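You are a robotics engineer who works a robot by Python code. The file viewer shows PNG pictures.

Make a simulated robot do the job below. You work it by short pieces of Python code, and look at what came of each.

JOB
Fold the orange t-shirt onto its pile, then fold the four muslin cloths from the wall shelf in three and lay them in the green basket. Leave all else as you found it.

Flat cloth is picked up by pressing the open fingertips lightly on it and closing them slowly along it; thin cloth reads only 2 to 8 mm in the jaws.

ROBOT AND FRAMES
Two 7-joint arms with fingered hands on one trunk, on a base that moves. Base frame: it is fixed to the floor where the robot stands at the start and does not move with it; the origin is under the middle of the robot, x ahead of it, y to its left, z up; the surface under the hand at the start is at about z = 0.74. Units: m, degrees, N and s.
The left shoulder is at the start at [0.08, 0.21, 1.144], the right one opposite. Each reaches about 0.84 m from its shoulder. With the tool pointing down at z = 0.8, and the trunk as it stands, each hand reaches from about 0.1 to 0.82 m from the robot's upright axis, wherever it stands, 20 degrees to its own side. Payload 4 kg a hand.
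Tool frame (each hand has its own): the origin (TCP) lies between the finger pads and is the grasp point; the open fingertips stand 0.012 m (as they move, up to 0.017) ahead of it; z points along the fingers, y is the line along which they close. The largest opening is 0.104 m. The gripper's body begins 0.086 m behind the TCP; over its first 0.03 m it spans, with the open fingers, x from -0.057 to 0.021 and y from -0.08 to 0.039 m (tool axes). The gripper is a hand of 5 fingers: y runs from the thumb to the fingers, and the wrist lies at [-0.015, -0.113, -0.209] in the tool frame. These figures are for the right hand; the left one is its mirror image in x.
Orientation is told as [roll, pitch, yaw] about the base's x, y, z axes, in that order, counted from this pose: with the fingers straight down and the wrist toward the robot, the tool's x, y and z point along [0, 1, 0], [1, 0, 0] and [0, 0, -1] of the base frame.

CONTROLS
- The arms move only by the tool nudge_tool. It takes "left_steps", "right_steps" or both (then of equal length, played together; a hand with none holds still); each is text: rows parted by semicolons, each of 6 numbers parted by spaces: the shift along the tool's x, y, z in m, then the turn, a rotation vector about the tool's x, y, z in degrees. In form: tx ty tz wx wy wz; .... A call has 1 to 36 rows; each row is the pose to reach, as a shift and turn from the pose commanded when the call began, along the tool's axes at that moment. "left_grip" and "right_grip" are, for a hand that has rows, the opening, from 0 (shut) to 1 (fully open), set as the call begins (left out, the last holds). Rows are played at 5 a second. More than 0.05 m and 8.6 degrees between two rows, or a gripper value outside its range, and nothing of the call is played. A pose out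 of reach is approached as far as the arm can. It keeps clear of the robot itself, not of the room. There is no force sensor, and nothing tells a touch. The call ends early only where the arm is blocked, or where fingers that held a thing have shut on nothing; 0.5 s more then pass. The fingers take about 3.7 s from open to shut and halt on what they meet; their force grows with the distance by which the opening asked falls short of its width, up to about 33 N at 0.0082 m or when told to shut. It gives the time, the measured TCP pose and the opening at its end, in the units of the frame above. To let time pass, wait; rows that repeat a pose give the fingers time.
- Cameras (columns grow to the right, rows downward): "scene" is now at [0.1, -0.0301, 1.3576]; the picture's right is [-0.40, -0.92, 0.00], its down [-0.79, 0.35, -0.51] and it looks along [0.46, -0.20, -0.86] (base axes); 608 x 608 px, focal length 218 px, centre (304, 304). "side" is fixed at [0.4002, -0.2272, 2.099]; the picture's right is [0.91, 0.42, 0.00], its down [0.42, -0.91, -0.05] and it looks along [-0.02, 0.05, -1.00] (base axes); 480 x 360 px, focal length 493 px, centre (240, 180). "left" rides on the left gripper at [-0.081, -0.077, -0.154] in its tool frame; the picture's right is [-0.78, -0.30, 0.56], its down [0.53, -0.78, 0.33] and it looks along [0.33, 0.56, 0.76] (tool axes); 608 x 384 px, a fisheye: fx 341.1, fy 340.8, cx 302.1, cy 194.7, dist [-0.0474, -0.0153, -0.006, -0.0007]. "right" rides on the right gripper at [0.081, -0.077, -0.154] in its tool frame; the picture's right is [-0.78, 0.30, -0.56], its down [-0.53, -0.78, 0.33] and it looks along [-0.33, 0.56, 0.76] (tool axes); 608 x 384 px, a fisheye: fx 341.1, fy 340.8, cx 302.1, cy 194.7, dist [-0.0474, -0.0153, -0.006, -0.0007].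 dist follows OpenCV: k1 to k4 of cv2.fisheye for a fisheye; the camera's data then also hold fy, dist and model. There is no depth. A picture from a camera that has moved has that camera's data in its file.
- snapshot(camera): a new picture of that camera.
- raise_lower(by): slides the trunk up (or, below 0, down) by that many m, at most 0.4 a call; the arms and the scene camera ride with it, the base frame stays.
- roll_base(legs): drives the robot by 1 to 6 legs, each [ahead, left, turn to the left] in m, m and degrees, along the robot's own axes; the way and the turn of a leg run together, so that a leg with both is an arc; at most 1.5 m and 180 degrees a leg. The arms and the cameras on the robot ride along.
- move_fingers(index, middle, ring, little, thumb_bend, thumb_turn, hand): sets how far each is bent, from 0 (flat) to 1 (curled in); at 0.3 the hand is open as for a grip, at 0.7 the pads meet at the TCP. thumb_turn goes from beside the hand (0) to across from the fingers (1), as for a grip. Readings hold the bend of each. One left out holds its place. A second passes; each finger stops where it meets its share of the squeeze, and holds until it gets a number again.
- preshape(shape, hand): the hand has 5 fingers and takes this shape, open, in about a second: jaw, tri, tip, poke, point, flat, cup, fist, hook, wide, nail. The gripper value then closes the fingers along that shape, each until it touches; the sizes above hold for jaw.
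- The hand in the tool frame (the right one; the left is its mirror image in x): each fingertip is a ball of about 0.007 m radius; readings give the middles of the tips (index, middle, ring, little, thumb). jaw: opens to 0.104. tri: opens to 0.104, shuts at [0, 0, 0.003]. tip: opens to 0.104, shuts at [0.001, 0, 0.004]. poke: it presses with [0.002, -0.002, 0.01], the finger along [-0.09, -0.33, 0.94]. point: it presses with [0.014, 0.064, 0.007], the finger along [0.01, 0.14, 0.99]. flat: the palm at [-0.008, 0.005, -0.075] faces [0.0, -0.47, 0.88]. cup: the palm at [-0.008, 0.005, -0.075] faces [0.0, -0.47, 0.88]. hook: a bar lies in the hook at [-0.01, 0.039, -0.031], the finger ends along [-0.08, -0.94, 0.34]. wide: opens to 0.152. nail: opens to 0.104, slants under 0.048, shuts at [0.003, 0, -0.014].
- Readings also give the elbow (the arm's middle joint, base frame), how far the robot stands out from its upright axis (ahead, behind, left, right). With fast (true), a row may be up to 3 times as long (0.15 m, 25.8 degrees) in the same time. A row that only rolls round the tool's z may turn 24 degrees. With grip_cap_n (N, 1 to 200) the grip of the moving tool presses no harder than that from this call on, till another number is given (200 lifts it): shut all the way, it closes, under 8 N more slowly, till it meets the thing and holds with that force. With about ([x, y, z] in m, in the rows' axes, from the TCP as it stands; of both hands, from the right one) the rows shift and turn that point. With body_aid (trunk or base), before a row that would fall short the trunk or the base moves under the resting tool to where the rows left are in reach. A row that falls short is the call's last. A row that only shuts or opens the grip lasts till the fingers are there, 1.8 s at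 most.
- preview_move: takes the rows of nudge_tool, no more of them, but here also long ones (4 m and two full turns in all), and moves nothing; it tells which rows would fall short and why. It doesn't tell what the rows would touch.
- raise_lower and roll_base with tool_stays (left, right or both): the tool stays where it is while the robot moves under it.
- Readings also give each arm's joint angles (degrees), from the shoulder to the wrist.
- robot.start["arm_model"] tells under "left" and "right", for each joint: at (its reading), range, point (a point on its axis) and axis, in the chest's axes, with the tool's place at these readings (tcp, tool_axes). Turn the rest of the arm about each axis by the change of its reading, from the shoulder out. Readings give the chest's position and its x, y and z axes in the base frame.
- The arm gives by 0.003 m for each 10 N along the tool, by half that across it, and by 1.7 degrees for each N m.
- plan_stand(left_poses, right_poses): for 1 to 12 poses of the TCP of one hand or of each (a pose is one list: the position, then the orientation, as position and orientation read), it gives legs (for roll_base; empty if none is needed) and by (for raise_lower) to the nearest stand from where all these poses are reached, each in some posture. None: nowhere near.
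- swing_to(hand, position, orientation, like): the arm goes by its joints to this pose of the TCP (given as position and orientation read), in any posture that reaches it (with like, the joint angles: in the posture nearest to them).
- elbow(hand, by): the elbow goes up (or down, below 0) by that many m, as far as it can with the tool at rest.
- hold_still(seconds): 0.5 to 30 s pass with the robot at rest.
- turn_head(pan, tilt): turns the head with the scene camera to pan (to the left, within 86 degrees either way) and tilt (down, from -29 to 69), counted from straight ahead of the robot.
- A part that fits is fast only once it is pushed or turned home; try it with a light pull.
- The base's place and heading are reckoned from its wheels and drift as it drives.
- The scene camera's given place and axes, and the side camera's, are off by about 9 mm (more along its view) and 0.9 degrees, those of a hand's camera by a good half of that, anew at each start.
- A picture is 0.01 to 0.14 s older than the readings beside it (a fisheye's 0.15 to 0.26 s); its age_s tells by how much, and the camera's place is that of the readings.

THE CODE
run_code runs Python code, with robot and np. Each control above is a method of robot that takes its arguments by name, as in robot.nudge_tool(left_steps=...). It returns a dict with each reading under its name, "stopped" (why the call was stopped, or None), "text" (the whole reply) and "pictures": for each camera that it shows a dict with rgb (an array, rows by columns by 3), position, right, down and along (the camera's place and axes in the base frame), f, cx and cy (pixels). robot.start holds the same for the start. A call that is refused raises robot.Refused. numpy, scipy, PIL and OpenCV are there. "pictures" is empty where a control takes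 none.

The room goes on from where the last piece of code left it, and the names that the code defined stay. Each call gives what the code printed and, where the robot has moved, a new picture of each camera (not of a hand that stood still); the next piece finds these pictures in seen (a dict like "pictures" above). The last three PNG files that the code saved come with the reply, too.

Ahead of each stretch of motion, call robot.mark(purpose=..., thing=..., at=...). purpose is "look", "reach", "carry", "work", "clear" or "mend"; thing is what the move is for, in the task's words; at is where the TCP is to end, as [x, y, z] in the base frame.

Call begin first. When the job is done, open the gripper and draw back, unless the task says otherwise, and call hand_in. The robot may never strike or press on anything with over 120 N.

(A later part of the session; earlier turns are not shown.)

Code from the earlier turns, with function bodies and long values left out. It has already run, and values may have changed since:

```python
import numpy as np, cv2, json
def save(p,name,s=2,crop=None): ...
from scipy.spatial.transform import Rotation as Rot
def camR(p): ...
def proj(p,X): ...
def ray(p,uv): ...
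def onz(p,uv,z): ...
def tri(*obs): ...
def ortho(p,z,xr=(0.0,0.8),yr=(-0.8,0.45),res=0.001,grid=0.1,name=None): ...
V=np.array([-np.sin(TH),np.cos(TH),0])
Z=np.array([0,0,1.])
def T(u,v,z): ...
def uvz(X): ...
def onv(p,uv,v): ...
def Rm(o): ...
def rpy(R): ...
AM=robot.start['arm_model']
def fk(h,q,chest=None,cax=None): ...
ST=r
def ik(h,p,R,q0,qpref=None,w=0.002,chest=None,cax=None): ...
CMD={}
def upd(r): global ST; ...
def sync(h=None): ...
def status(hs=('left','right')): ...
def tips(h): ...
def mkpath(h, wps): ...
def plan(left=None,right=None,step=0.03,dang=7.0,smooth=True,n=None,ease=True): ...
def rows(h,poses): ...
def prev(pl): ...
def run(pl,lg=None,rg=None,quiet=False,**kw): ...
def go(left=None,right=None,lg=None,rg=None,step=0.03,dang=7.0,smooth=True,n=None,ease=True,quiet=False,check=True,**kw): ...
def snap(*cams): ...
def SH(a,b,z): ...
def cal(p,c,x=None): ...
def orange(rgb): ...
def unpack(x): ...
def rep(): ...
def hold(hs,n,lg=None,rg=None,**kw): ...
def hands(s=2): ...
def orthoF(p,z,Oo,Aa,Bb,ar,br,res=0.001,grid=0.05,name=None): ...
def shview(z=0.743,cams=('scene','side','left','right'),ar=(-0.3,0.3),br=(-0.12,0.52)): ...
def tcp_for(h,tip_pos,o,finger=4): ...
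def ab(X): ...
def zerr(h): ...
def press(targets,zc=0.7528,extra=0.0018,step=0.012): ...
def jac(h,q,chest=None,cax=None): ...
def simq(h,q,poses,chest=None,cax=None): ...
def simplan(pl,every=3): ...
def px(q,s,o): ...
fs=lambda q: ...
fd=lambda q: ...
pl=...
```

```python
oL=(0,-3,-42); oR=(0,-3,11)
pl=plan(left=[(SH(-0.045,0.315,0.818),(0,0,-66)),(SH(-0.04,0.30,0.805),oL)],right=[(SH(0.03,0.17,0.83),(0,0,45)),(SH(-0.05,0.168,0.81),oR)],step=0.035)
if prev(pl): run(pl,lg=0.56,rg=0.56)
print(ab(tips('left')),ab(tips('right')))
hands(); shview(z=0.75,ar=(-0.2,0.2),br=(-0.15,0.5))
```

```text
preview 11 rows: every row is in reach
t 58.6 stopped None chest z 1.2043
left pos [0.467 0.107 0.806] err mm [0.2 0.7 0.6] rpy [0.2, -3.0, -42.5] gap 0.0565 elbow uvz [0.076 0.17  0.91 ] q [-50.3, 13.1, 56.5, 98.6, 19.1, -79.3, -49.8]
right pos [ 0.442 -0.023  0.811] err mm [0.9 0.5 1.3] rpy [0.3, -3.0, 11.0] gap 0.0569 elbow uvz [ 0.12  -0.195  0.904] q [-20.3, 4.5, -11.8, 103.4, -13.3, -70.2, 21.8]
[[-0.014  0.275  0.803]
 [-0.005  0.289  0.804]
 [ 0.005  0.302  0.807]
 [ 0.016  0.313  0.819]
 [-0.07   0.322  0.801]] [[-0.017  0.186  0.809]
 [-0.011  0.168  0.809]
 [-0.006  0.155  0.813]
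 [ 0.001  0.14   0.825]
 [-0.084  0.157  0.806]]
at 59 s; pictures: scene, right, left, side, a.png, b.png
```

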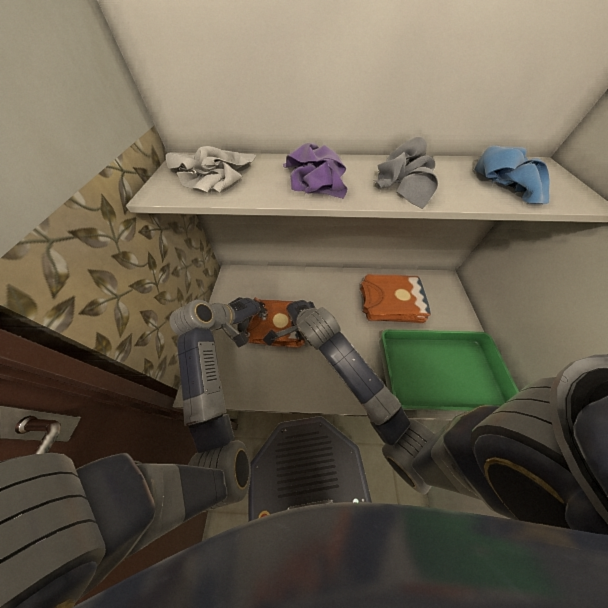

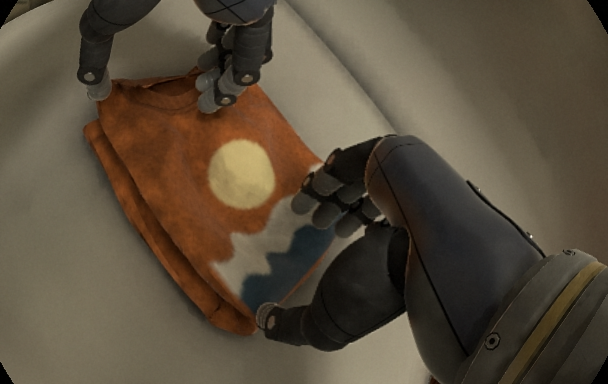

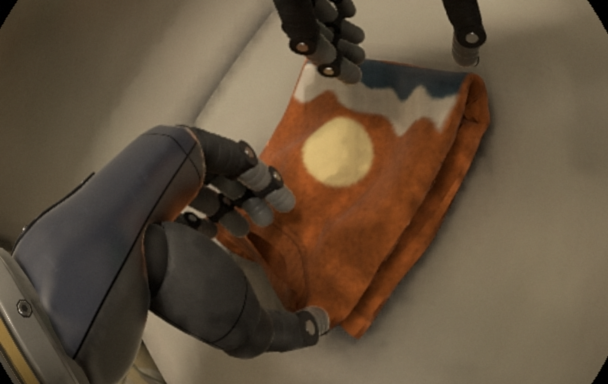

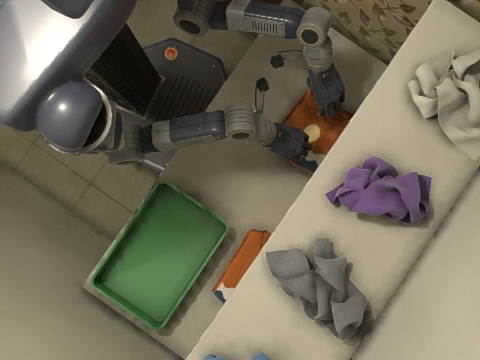

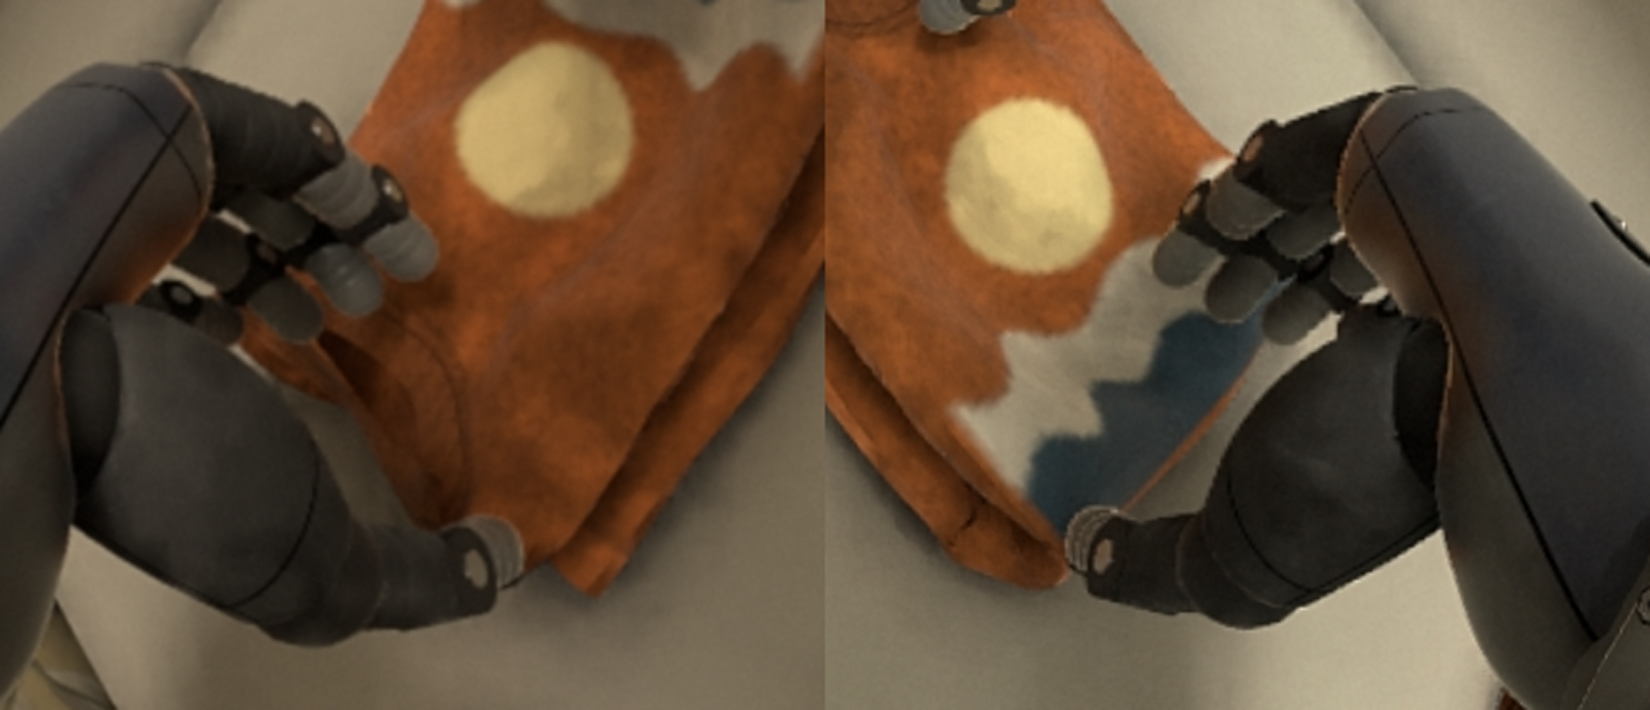

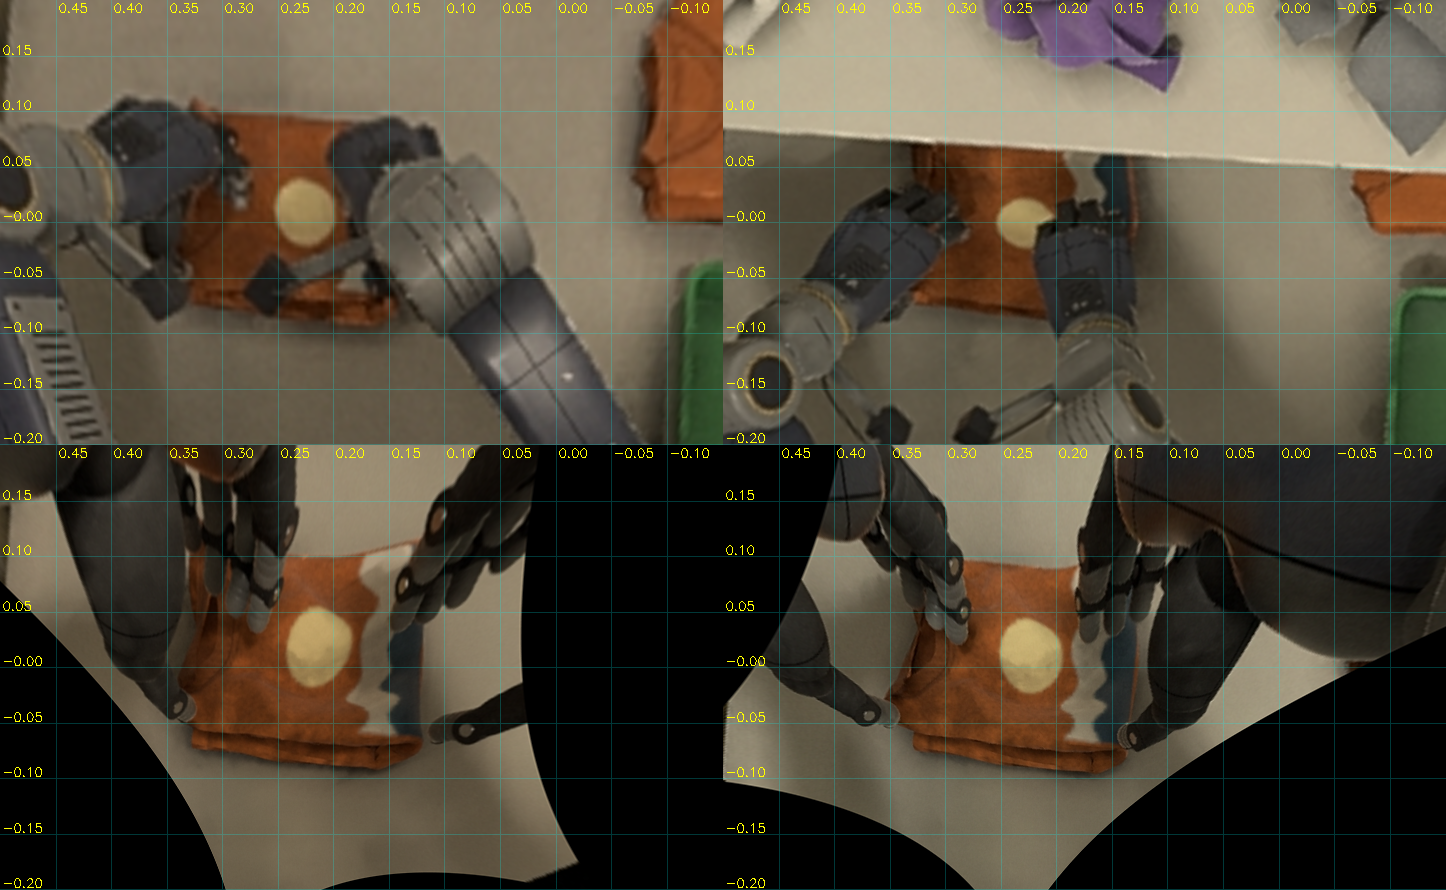

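```python
robot.mark(purpose="reach",thing="orange t-shirt, folded packet",at=list(SH(-0.041,0.29,0.757)))
oR=(0,-3,14)
go(left=[(SH(-0.041,0.291,0.785),oL),(SH(-0.041,0.291,0.7545),oL)],right=[(SH(-0.054,0.180,0.787),oR),(SH(-0.054,0.180,0.7545),oR)],step=0.014,quiet=True); rep()
print(ab(tips('left')),ab(tips('right')))
hands()
```

```text
preview 5 rows: every row is in reach
   left cmd z 0.7545 z 0.7562 rpy [0.2, -3.0, -42.0] tipz tool [  4.    3.4   0.3 -11.6   2.9] tip y [ 36.2  35.3  35.5  38.7 -37.5] bottom [0.7471, 0.7477, 0.7509, 0.763, 0.7443] gap 0.0567
   right cmd z 0.7545 z 0.7570 rpy [0.0, -2.8, 14.0] tipz tool [  4.7   4.    0.  -11.9   3.1] tip y [ 36.1  36.   36.5  39.5 -36.7] bottom [0.7471, 0.7478, 0.7518, 0.7638, 0.7451] gap 0.0569
[[-0.015  0.265  0.754]
 [-0.006  0.28   0.755]
 [ 0.004  0.293  0.758]
 [ 0.014  0.304  0.77 ]
 [-0.072  0.313  0.751]] [[-0.022  0.199  0.754]
 [-0.016  0.182  0.755]
 [-0.01   0.169  0.759]
 [-0.002  0.155  0.771]
 [-0.088  0.167  0.752]]
at 60 s; pictures: scene, right, left, side, a.png
```

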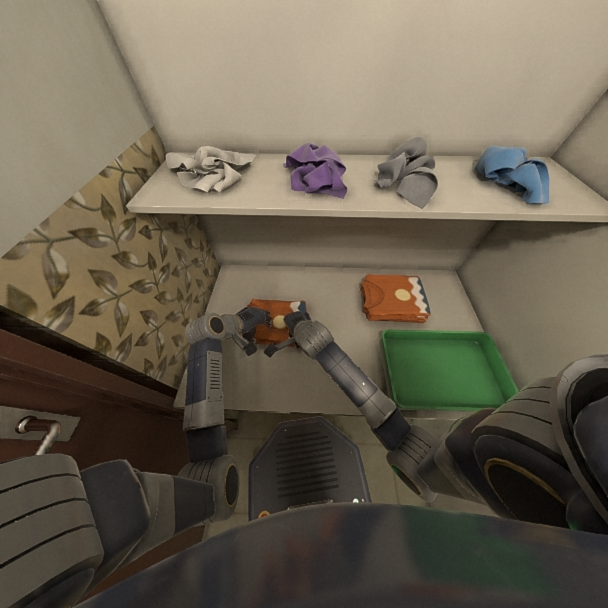

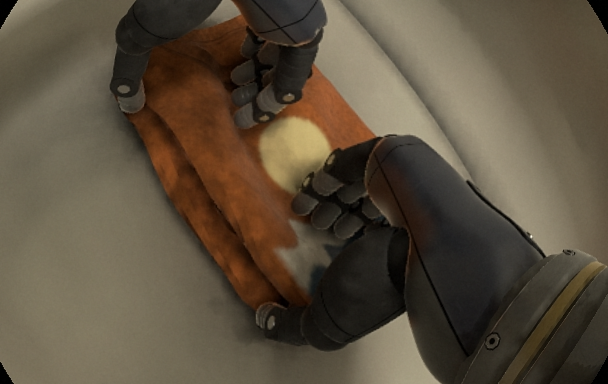

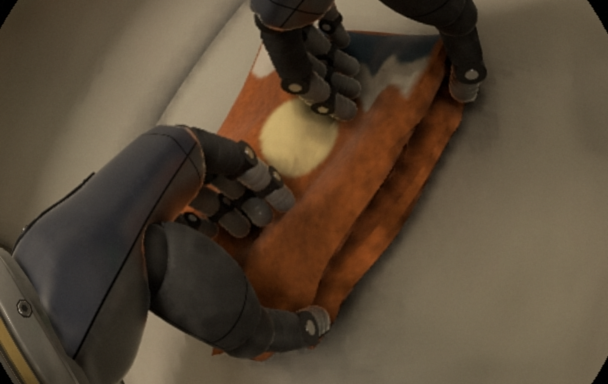

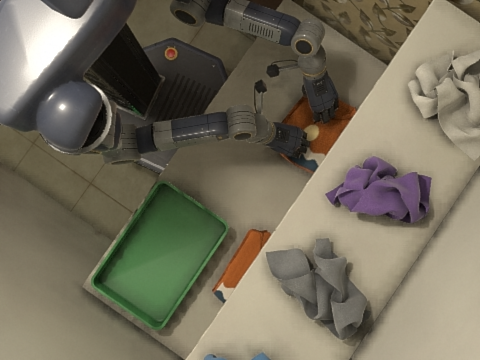

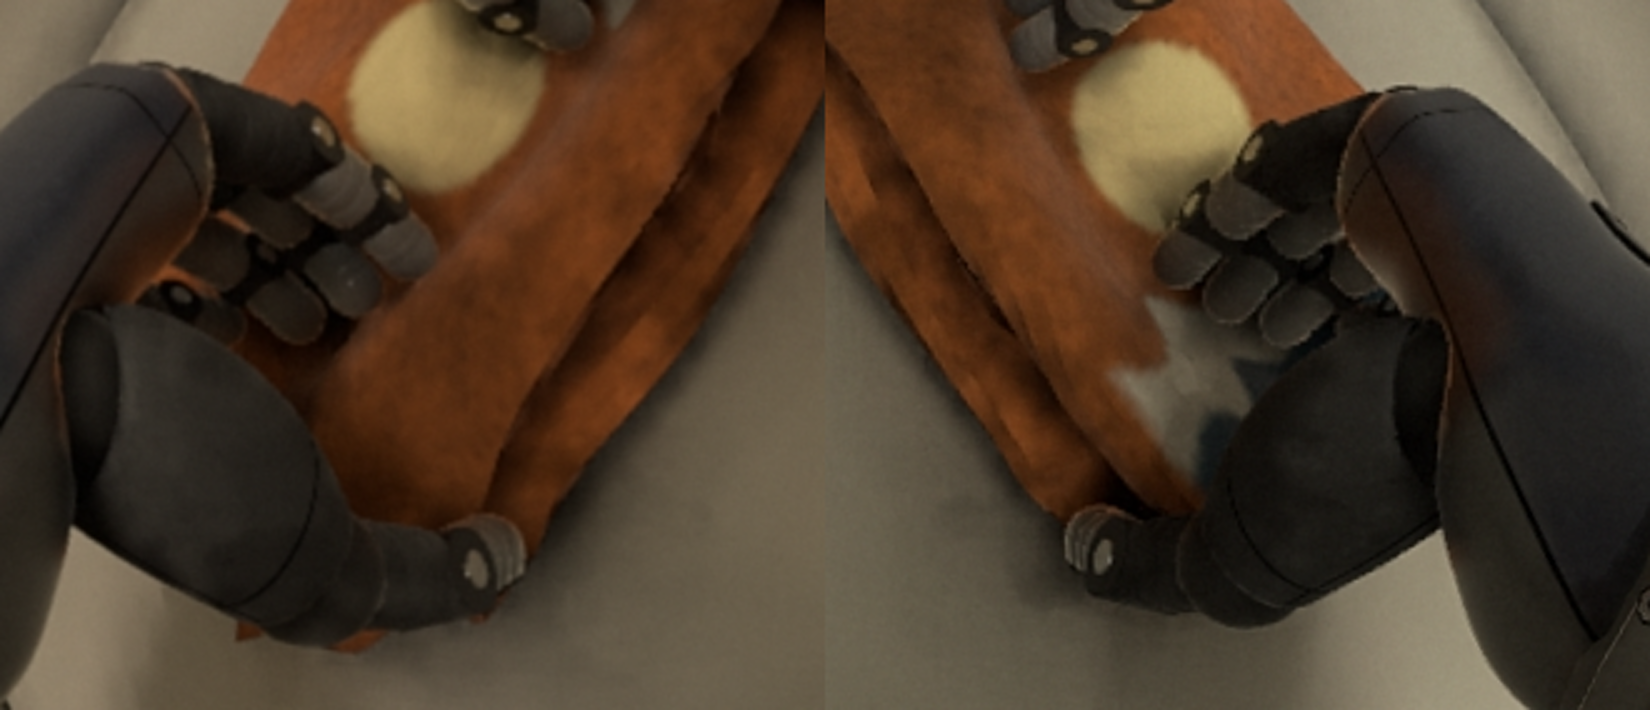

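```python
robot.mark(purpose="work",thing="orange t-shirt, pinch the packet",at=list(SH(-0.041,0.291,0.753)))
run({h:[(CMD[h][0]-Z*0.002,CMD[h][1])]*11 for h in('left','right')},0,0,quiet=True); rep()
robot.mark(purpose="carry",thing="orange t-shirt, onto its pile",at=list(T(0.54,-0.23,0.83)))
go(left=[(SH(-0.036,0.294,0.80),None)],right=[(SH(-0.049,0.177,0.80),None)],step=0.015,check=False,quiet=True); rep()
hands()
```

```text
left cmd z 0.7525 z 0.7563 rpy [0.1, -3.4, -42.2] tipz tool [  4.7   5.6   0.  -12.8   3.8] tip y [ 20.3  15.9   3.8   2.3 -10.3] bottom [0.7458, 0.7447, 0.7496, 0.7623, 0.7449] gap 0.0076
   right cmd z 0.7525 z 0.7575 rpy [0.2, -3.3, 14.1] tipz tool [  5.3   4.6   0.2 -11.8   3.3] tip y [14.1 13.4  5.3  6.1 -8.6] bottom [0.746, 0.7466, 0.7505, 0.7625, 0.7467] gap 0.0068
   left cmd z 0.8000 z 0.8006 rpy [-0.1, -3.1, -42.3] tipz tool [  3.9   3.2  -0.6 -12.4   0.9] tip y [16.8 15.  10.4 12.4 -0.7] bottom [0.7906, 0.7912, 0.7947, 0.8066, 0.7927] gap 0.0085
   right cmd z 0.8000 z 0.8012 rpy [0.2, -2.8, 14.2] tipz tool [  5.4   3.9   1.2 -11.9   3.1] tip y [12.8 12.1  6.8  6.3 -7.3] bottom [0.7895, 0.7909, 0.7932, 0.8062, 0.7908] gap 0.0034
at 65 s; pictures: scene, right, left, side, a.png
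```

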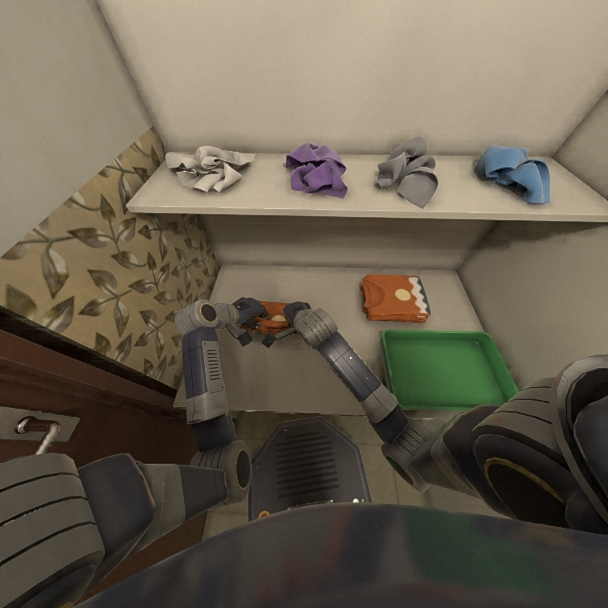

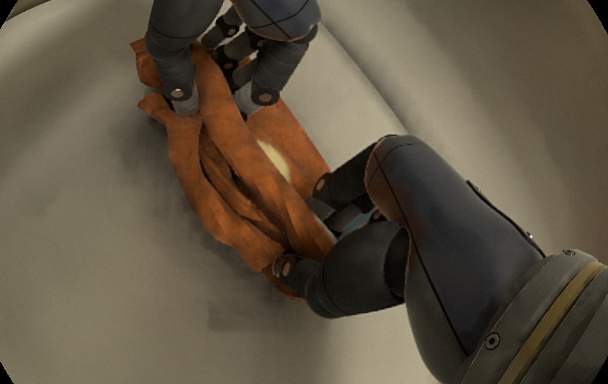

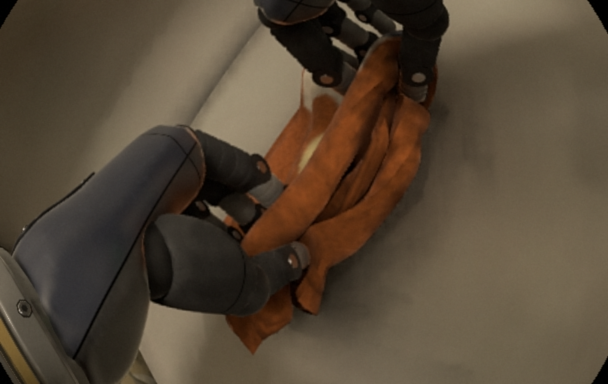

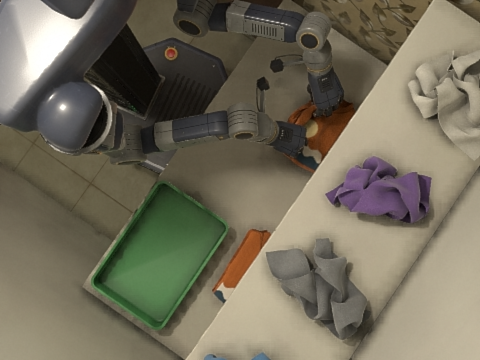

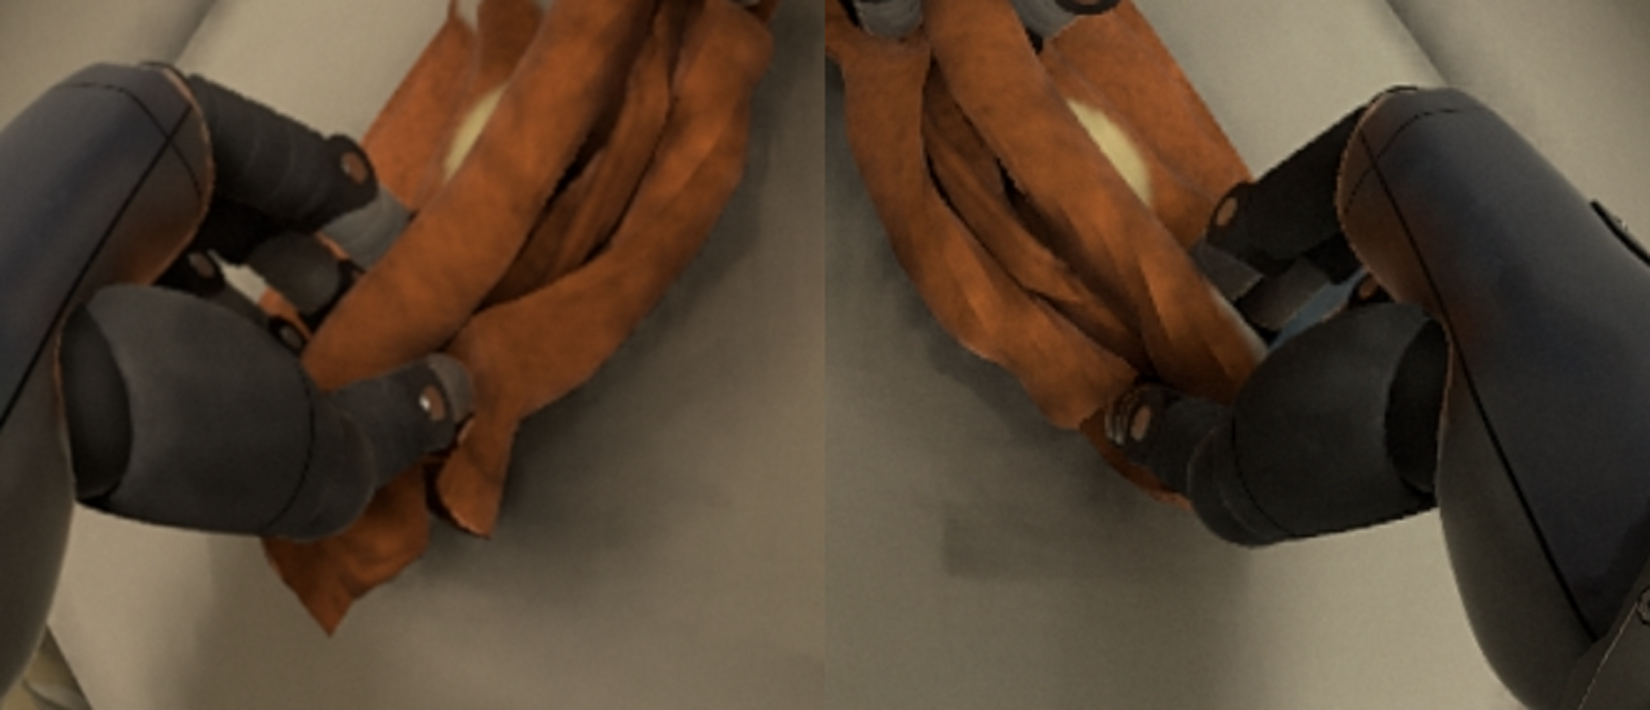

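```python
def mkpair():
    pl_,Rl=CMD['left']; pr_,Rr=CMD['right']; m=(pl_+pr_)/2
    def pair(mid,pitch=0,dyaw=0,spread=0):
        Q=Rot.from_rotvec(V*np.radians(pitch)).as_matrix(); Y=Rot.from_rotvec(Z*np.radians(dyaw)).as_matrix()
        dl=Y@(pl_-m); dr=Y@(pr_-m); e=(dl-dr)/np.linalg.norm(dl-dr)
        return (np.array(mid)+dl+e*spread/2,Q@Y@Rl),(np.array(mid)+dr-e*spread/2,Q@Y@Rr)
    return pair,m
pair,m=mkpair(); print(uvz(m))
def ppl(*w,**kw):
    return plan(left=[x[0] for x in w],right=[x[1] for x in w],**kw)
pl=ppl(pair(T(0.49,0.10,0.89),-14,1),pair(T(0.52,-0.05,0.95),-30,2),pair(T(0.60,-0.24,0.955),-36,2.8),pair(T(0.655,-0.285,0.95),-36,2.8),step=0.028)
simplan(pl,4); prev(pl)
```

```text
[0.443 0.119 0.8  ]
left 0 [-51.  16.  57.  98.  18. -78. -50.] elbow [0.086 0.162 0.912] wrist [0.351 0.257 1.017]
left 4 [-52.  20.  55. 104.  16. -75. -49.] elbow [0.101 0.147 0.918] wrist [0.349 0.237 1.063]
left 8 [-64.  21.  50. 107.   6. -63. -37.] elbow [0.085 0.136 0.919] wrist [0.336 0.153 1.082]
left 12 [-75.  28.  46.  96. -14. -46. -24.] elbow [0.083 0.098 0.932] wrist [0.342 0.04  1.073]
left 16 [-76.  43.  45.  73. -34. -33. -13.] elbow [0.108 0.037 0.975] wrist [ 0.377 -0.061  1.065]
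left 20 [-70.  58.  48.  45. -64. -21.   8.] elbow [ 0.154 -0.001  1.034] wrist [ 0.424 -0.131  1.058]
left 22 [-61.  65.  43.  26. -86. -19.  33.] elbow [0.199 0.005 1.064] wrist [ 0.455 -0.152  1.055]
right 0 [-20.   6. -12. 102. -13. -68.  18.] elbow [ 0.127 -0.19   0.904] wrist [ 0.333 -0.003  1.017]
right 4 [-18.   8. -11. 110. -15. -67.  11.] elbow [ 0.137 -0.186  0.904] wrist [ 0.335 -0.023  1.061]
right 8 [ -8.   1.  -4. 121.  -4. -60.  -7.] elbow [ 0.1   -0.199  0.904] wrist [ 0.326 -0.108  1.08 ]
right 12 [  5.  -2.  11. 121.  28. -55. -40.] elbow [ 0.086 -0.191  0.905] wrist [ 0.335 -0.221  1.071]
right 16 [ 17.  11.  22. 108.  47. -65. -62.] elbow [ 0.151 -0.19   0.906] wrist [ 0.371 -0.322  1.063]
right 20 [ 24.  24.  24.  91.  51. -69. -73.] elbow [ 0.218 -0.212  0.923] wrist [ 0.419 -0.392  1.056]
right 22 [ 26.  30.  24.  81.  50. -68. -77.] elbow [ 0.247 -0.224  0.936] wrist [ 0.45  -0.413  1.053]
preview 23 rows: every row is in reach
at 65 s; pictures: scene, side
```

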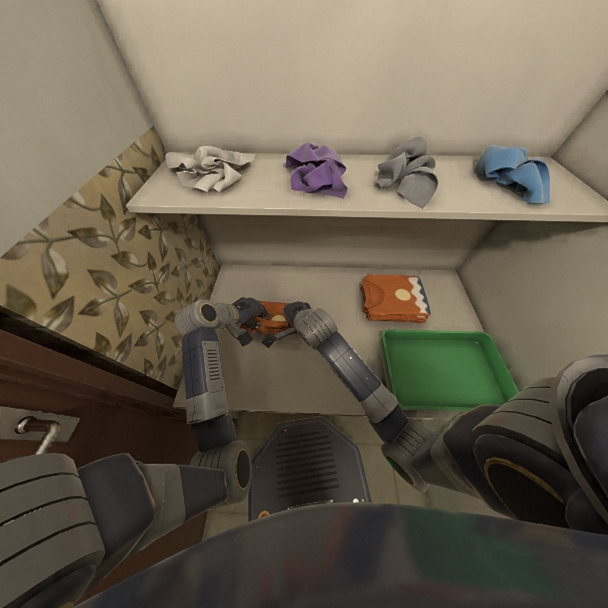

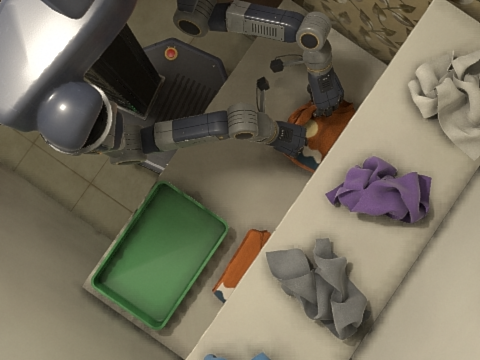

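```python
pl=ppl(pair(T(0.49,0.10,0.89),-14,1),pair(T(0.53,-0.03,0.95),-30,2),step=0.028)
run(pl); hands()
sc,sd=snap('scene','side'); save(sc,'b.png',5,(200,220,460,400))
```

```text
t 67.7 stopped None chest z 1.2032
left pos [ 0.527 -0.064  0.95 ] err mm [-1.7 -2.7  0.2] rpy [17.0, -28.3, -45.3] gap 0.0077 elbow uvz [0.085 0.122 0.922] q [-69.3, 23.2, 47.3, 102.6, -1.1, -52.2, -33.4]
right pos [ 0.506 -0.177  0.951] err mm [-0.1 -0.3  0.6] rpy [-14.3, -29.3, 20.3] gap 0.0025 elbow uvz [ 0.092 -0.197  0.903] q [-1.7, -0.6, 1.7, 121.7, 9.1, -53.9, -22.0]
at 69 s; pictures: scene, right, left, side, a.png, b.png
```

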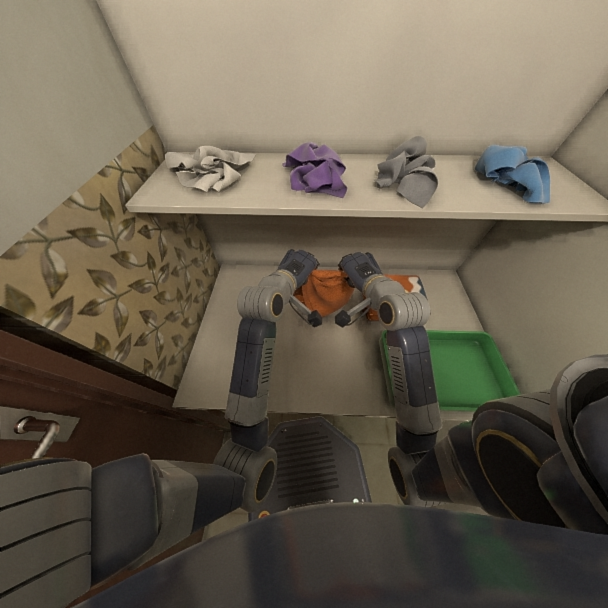

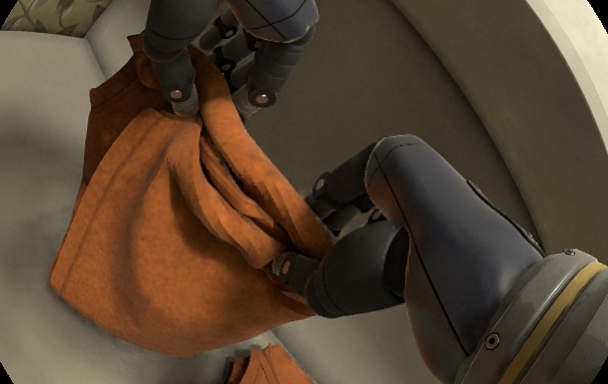

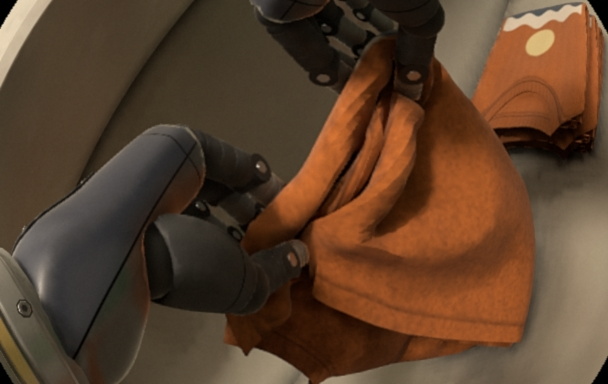

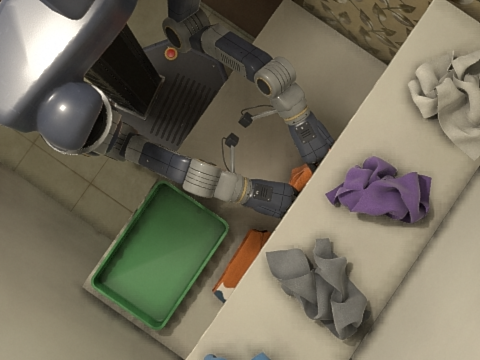

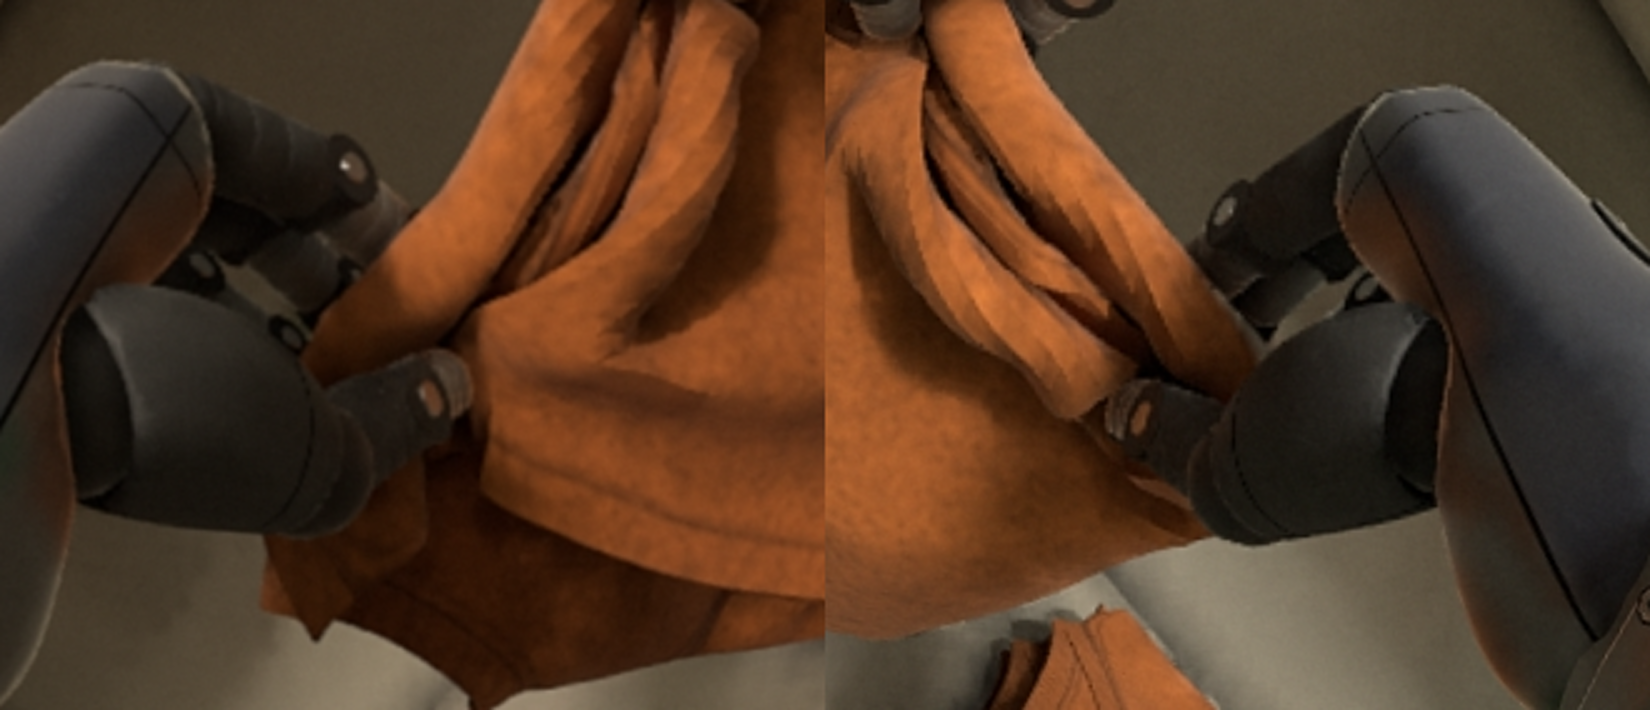

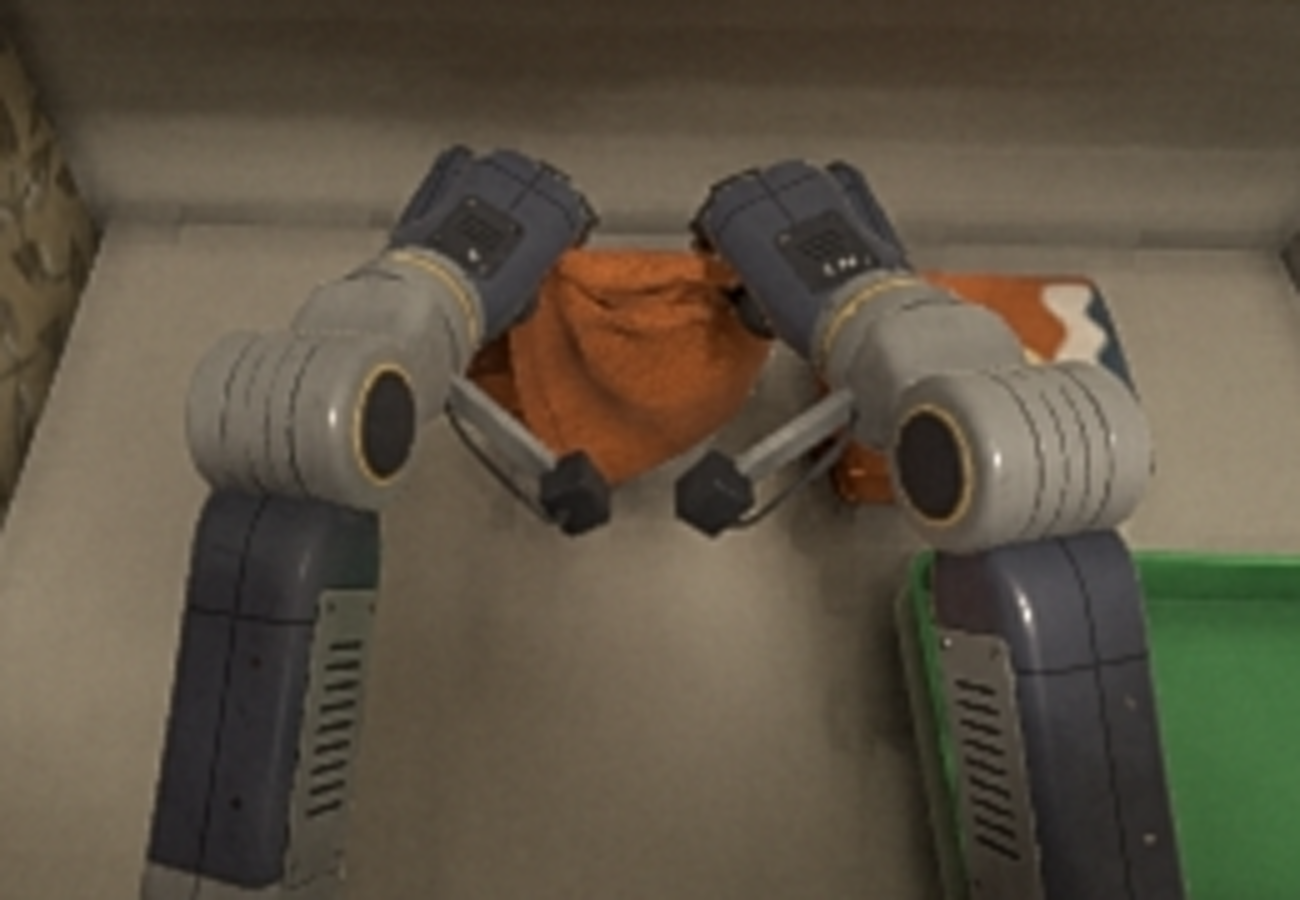

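```python
L,R=snap('left','right'); cL=cal(L,'left'); cR=cal(R,'right')
save(L,'a.png',2.5); save(R,'b.png',2.5)
for n,a,b in[('hem low',(521,342),(51,283)),('neck far',(312,383),(92,90)),('neck near',(246,355),(129,38))]:
    X,e=tri((cL,a),(cR,b)); print(n,uvz(X),np.round(e,4))
print(uvz(tips('left')),uvz(tips('right')))
```

```text
hem low [ 0.493 -0.001  0.759] [0.003 0.003]
neck far [0.552 0.107 0.875] [0.001 0.001]
neck near [0.522 0.084 0.947] [0.002 0.002]
[[0.541 0.007 0.953]
 [0.549 0.027 0.956]
 [0.55  0.044 0.963]
 [0.552 0.057 0.978]
 [0.529 0.023 0.949]] [[ 0.539 -0.077  0.952]
 [ 0.545 -0.092  0.955]
 [ 0.545 -0.111  0.959]
 [ 0.543 -0.125  0.973]
 [ 0.524 -0.09   0.947]]
at 69 s; pictures: a.png, b.png
```

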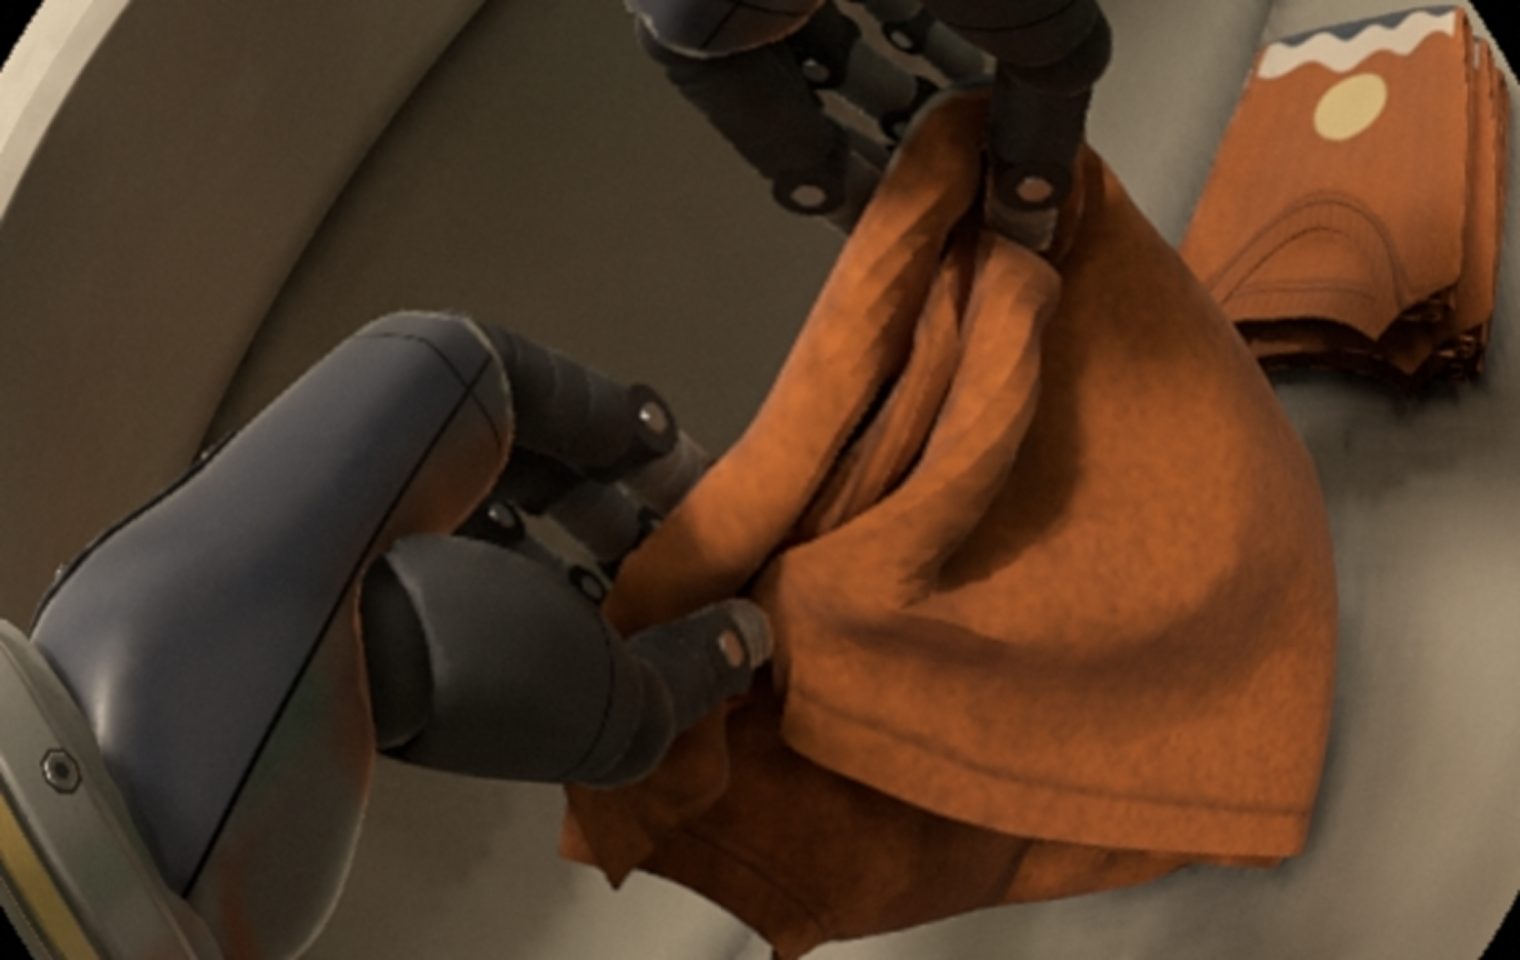

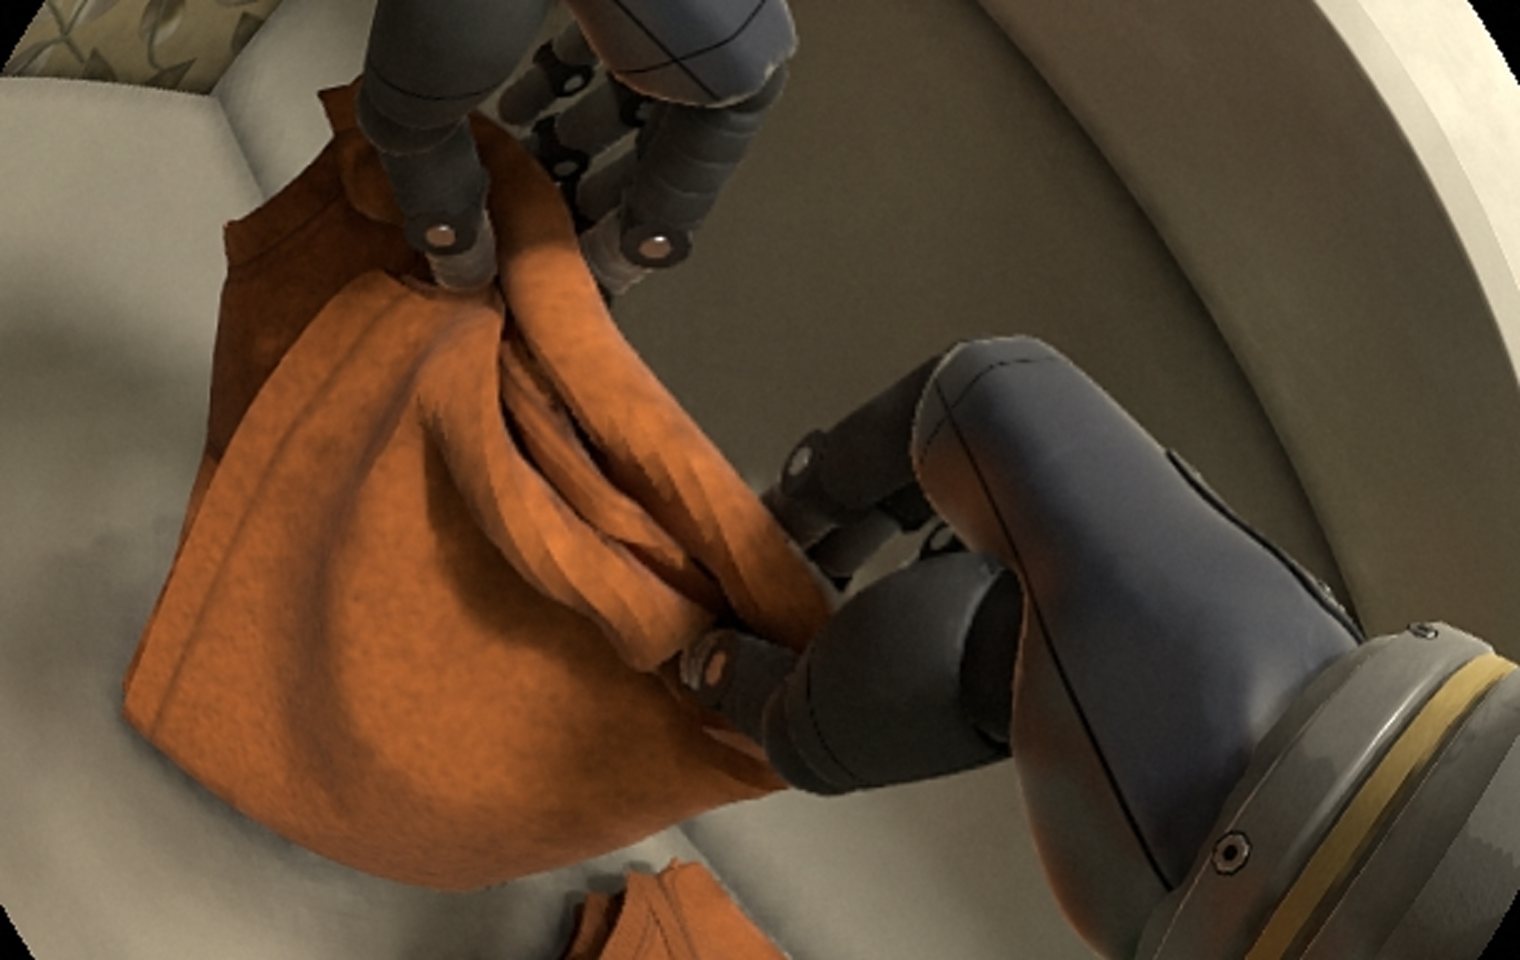

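```python
ENV=dict(vl=0.39,vr=-0.59,ub=0.76,su=0.514,sz0=1.146,sz1=1.166)
def boxd(P,lo,hi):
    d=np.maximum(np.maximum(np.array(lo)-P,P-np.array(hi)),0); return np.linalg.norm(d,axis=-1)
def spheres(h,p,R,pts=None,gap=0.03):
    sx=1 if h=='right' else -1; g=gap/2
    S=[(x,0.029,-0.095,0.012) for x in(-0.046,-0.017,0.012)]+[(x,0.034+0.5*g,-0.052,0.011) for x in(-0.03,0.01)]+[(-0.047,0.03+0.4*g,-0.055,0.011)]
    S+=[(x,-0.012,-0.125,0.022) for x in(-0.036,0.002)]+[(-0.015,-0.055,-0.165,0.038),(-0.015,-0.113,-0.209,0.053),(0.081,-0.077,-0.154,0.027),(0.0,-0.033-0.3*g,-0.06,0.02),(0,-0.04,-0.1,0.028)]
    S=np.array(S); Pp=p+(S[:,:3]*[sx,1,1])@R.T; out=np.c_[Pp,S[:,3]]; names=['hand']*9+['wrist','cam','thumb','thumb']
    if pts is not None:
        for t in np.linspace(0,1,7)[1:-1]: out=np.vstack([out,np.r_[pts[3]*(1-t)+pts[5]*t,0.043]]); names.append('forearm')
        out=np.vstack([out,np.r_[pts[3],0.056]]); names.append('elbow')
        for t in (0.25,0.5,0.75): out=np.vstack([out,np.r_[pts[1]*(1-t)+pts[3]*t,0.05]]); names.append('upper')
    return out,names
def clear(pl,gap=0.03,verbose=True):
    best={}; SS={}
    for h in('left','right'):
        ps=pl.get(h); N=len(next(iter(pl.values())))
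        qs=simq(h,ST[h+'_joint angles'],ps) if ps else [ST[h+'_joint angles']]*N
        ps=ps or [CMD[h]]*N; SS[h]=[]
        lo,hi=np.array(AM[h]['range']).T
        mq=np.minimum(np.array(qs)-lo,hi-np.array(qs)); k=np.unravel_index(mq.argmin(),mq.shape)
        if verbose and h in pl: print(h,'end q',np.round(qs[-1]),'joint margin %.0f (j%d,row %d)'%(mq.min(),k[1]+1,k[0]))
        for i,((p,R),q) in enumerate(zip(ps,qs)):
            S,nm=spheres(h,p,R,fk(h,q)[2],gap); SS[h].append((S,nm)); Q=uvz(S[:,:3]); r=S[:,3]
            D={'Lwall':ENV['vl']-Q[:,1],'Rwall':Q[:,1]-ENV['vr'],'back':ENV['ub']-Q[:,0],'shelf':boxd(Q,(ENV['su'],-1,ENV['sz0']),(1,1,ENV['sz1'])),
               'table':boxd(Q,(0.198,-1,0.7),(1,1,0.74)),'handle':boxd(Q,(-0.02,0.32,1.06),(0.15,0.4,1.10)),'pile':boxd(Q,(0.495,-0.39,0.7),(0.67,-0.17,ENV.get('pz',0.805))),
               'basket':np.min([boxd(Q,(0.213,-0.561,0.74),(0.223,-0.219,0.796)),boxd(Q,(0.433,-0.561,0.74),(0.443,-0.219,0.796)),boxd(Q,(0.213,-0.229,0.74),(0.443,-0.219,0.796)),boxd(Q,(0.213,-0.561,0.74),(0.443,-0.551,0.796))],0)}
            for k_,d in D.items():
                d=d-r; j=d.argmin()
                if d[j]<best.get(k_,(9,))[0]: best[k_]=(round(float(d[j]),3),h,nm[j],i)
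    for i,((a,na),(b,nb)) in enumerate(zip(SS['left'],SS['right'])):
        d=np.linalg.norm(a[:,None,:3]-b[None,:,:3],axis=-1)-a[:,None,3]-b[None,:,3]; k=np.unravel_index(d.argmin(),d.shape)
        if d.min()<best.get('self',(9,))[0]: best['self']=(round(float(d.min()),3),na[k[0]],nb[k[1]],i)
    if verbose: print({k:v for k,v in best.items() if v[0]<0.05})
    return min(v[0] for k,v in best.items() if k!='self')
pl=ppl(pair(T(0.53,-0.03,1.008),-52,2),step=0.025); clear(pl,0.01); prev(pl)
```

```text
left end q [-74.  13.  47. 107.   0. -28. -33.] joint margin 33 (j1,row 3)
right end q [ -3. -10.   2. 124.  11. -25. -30.] joint margin 23 (j4,row 2)
{'shelf': (0.042, 'left', 'hand', 3), 'self': (0.0, 'cam', 'cam', 0)}
preview 4 rows: every row is in reach
at 69 s; pictures: scene, side
```

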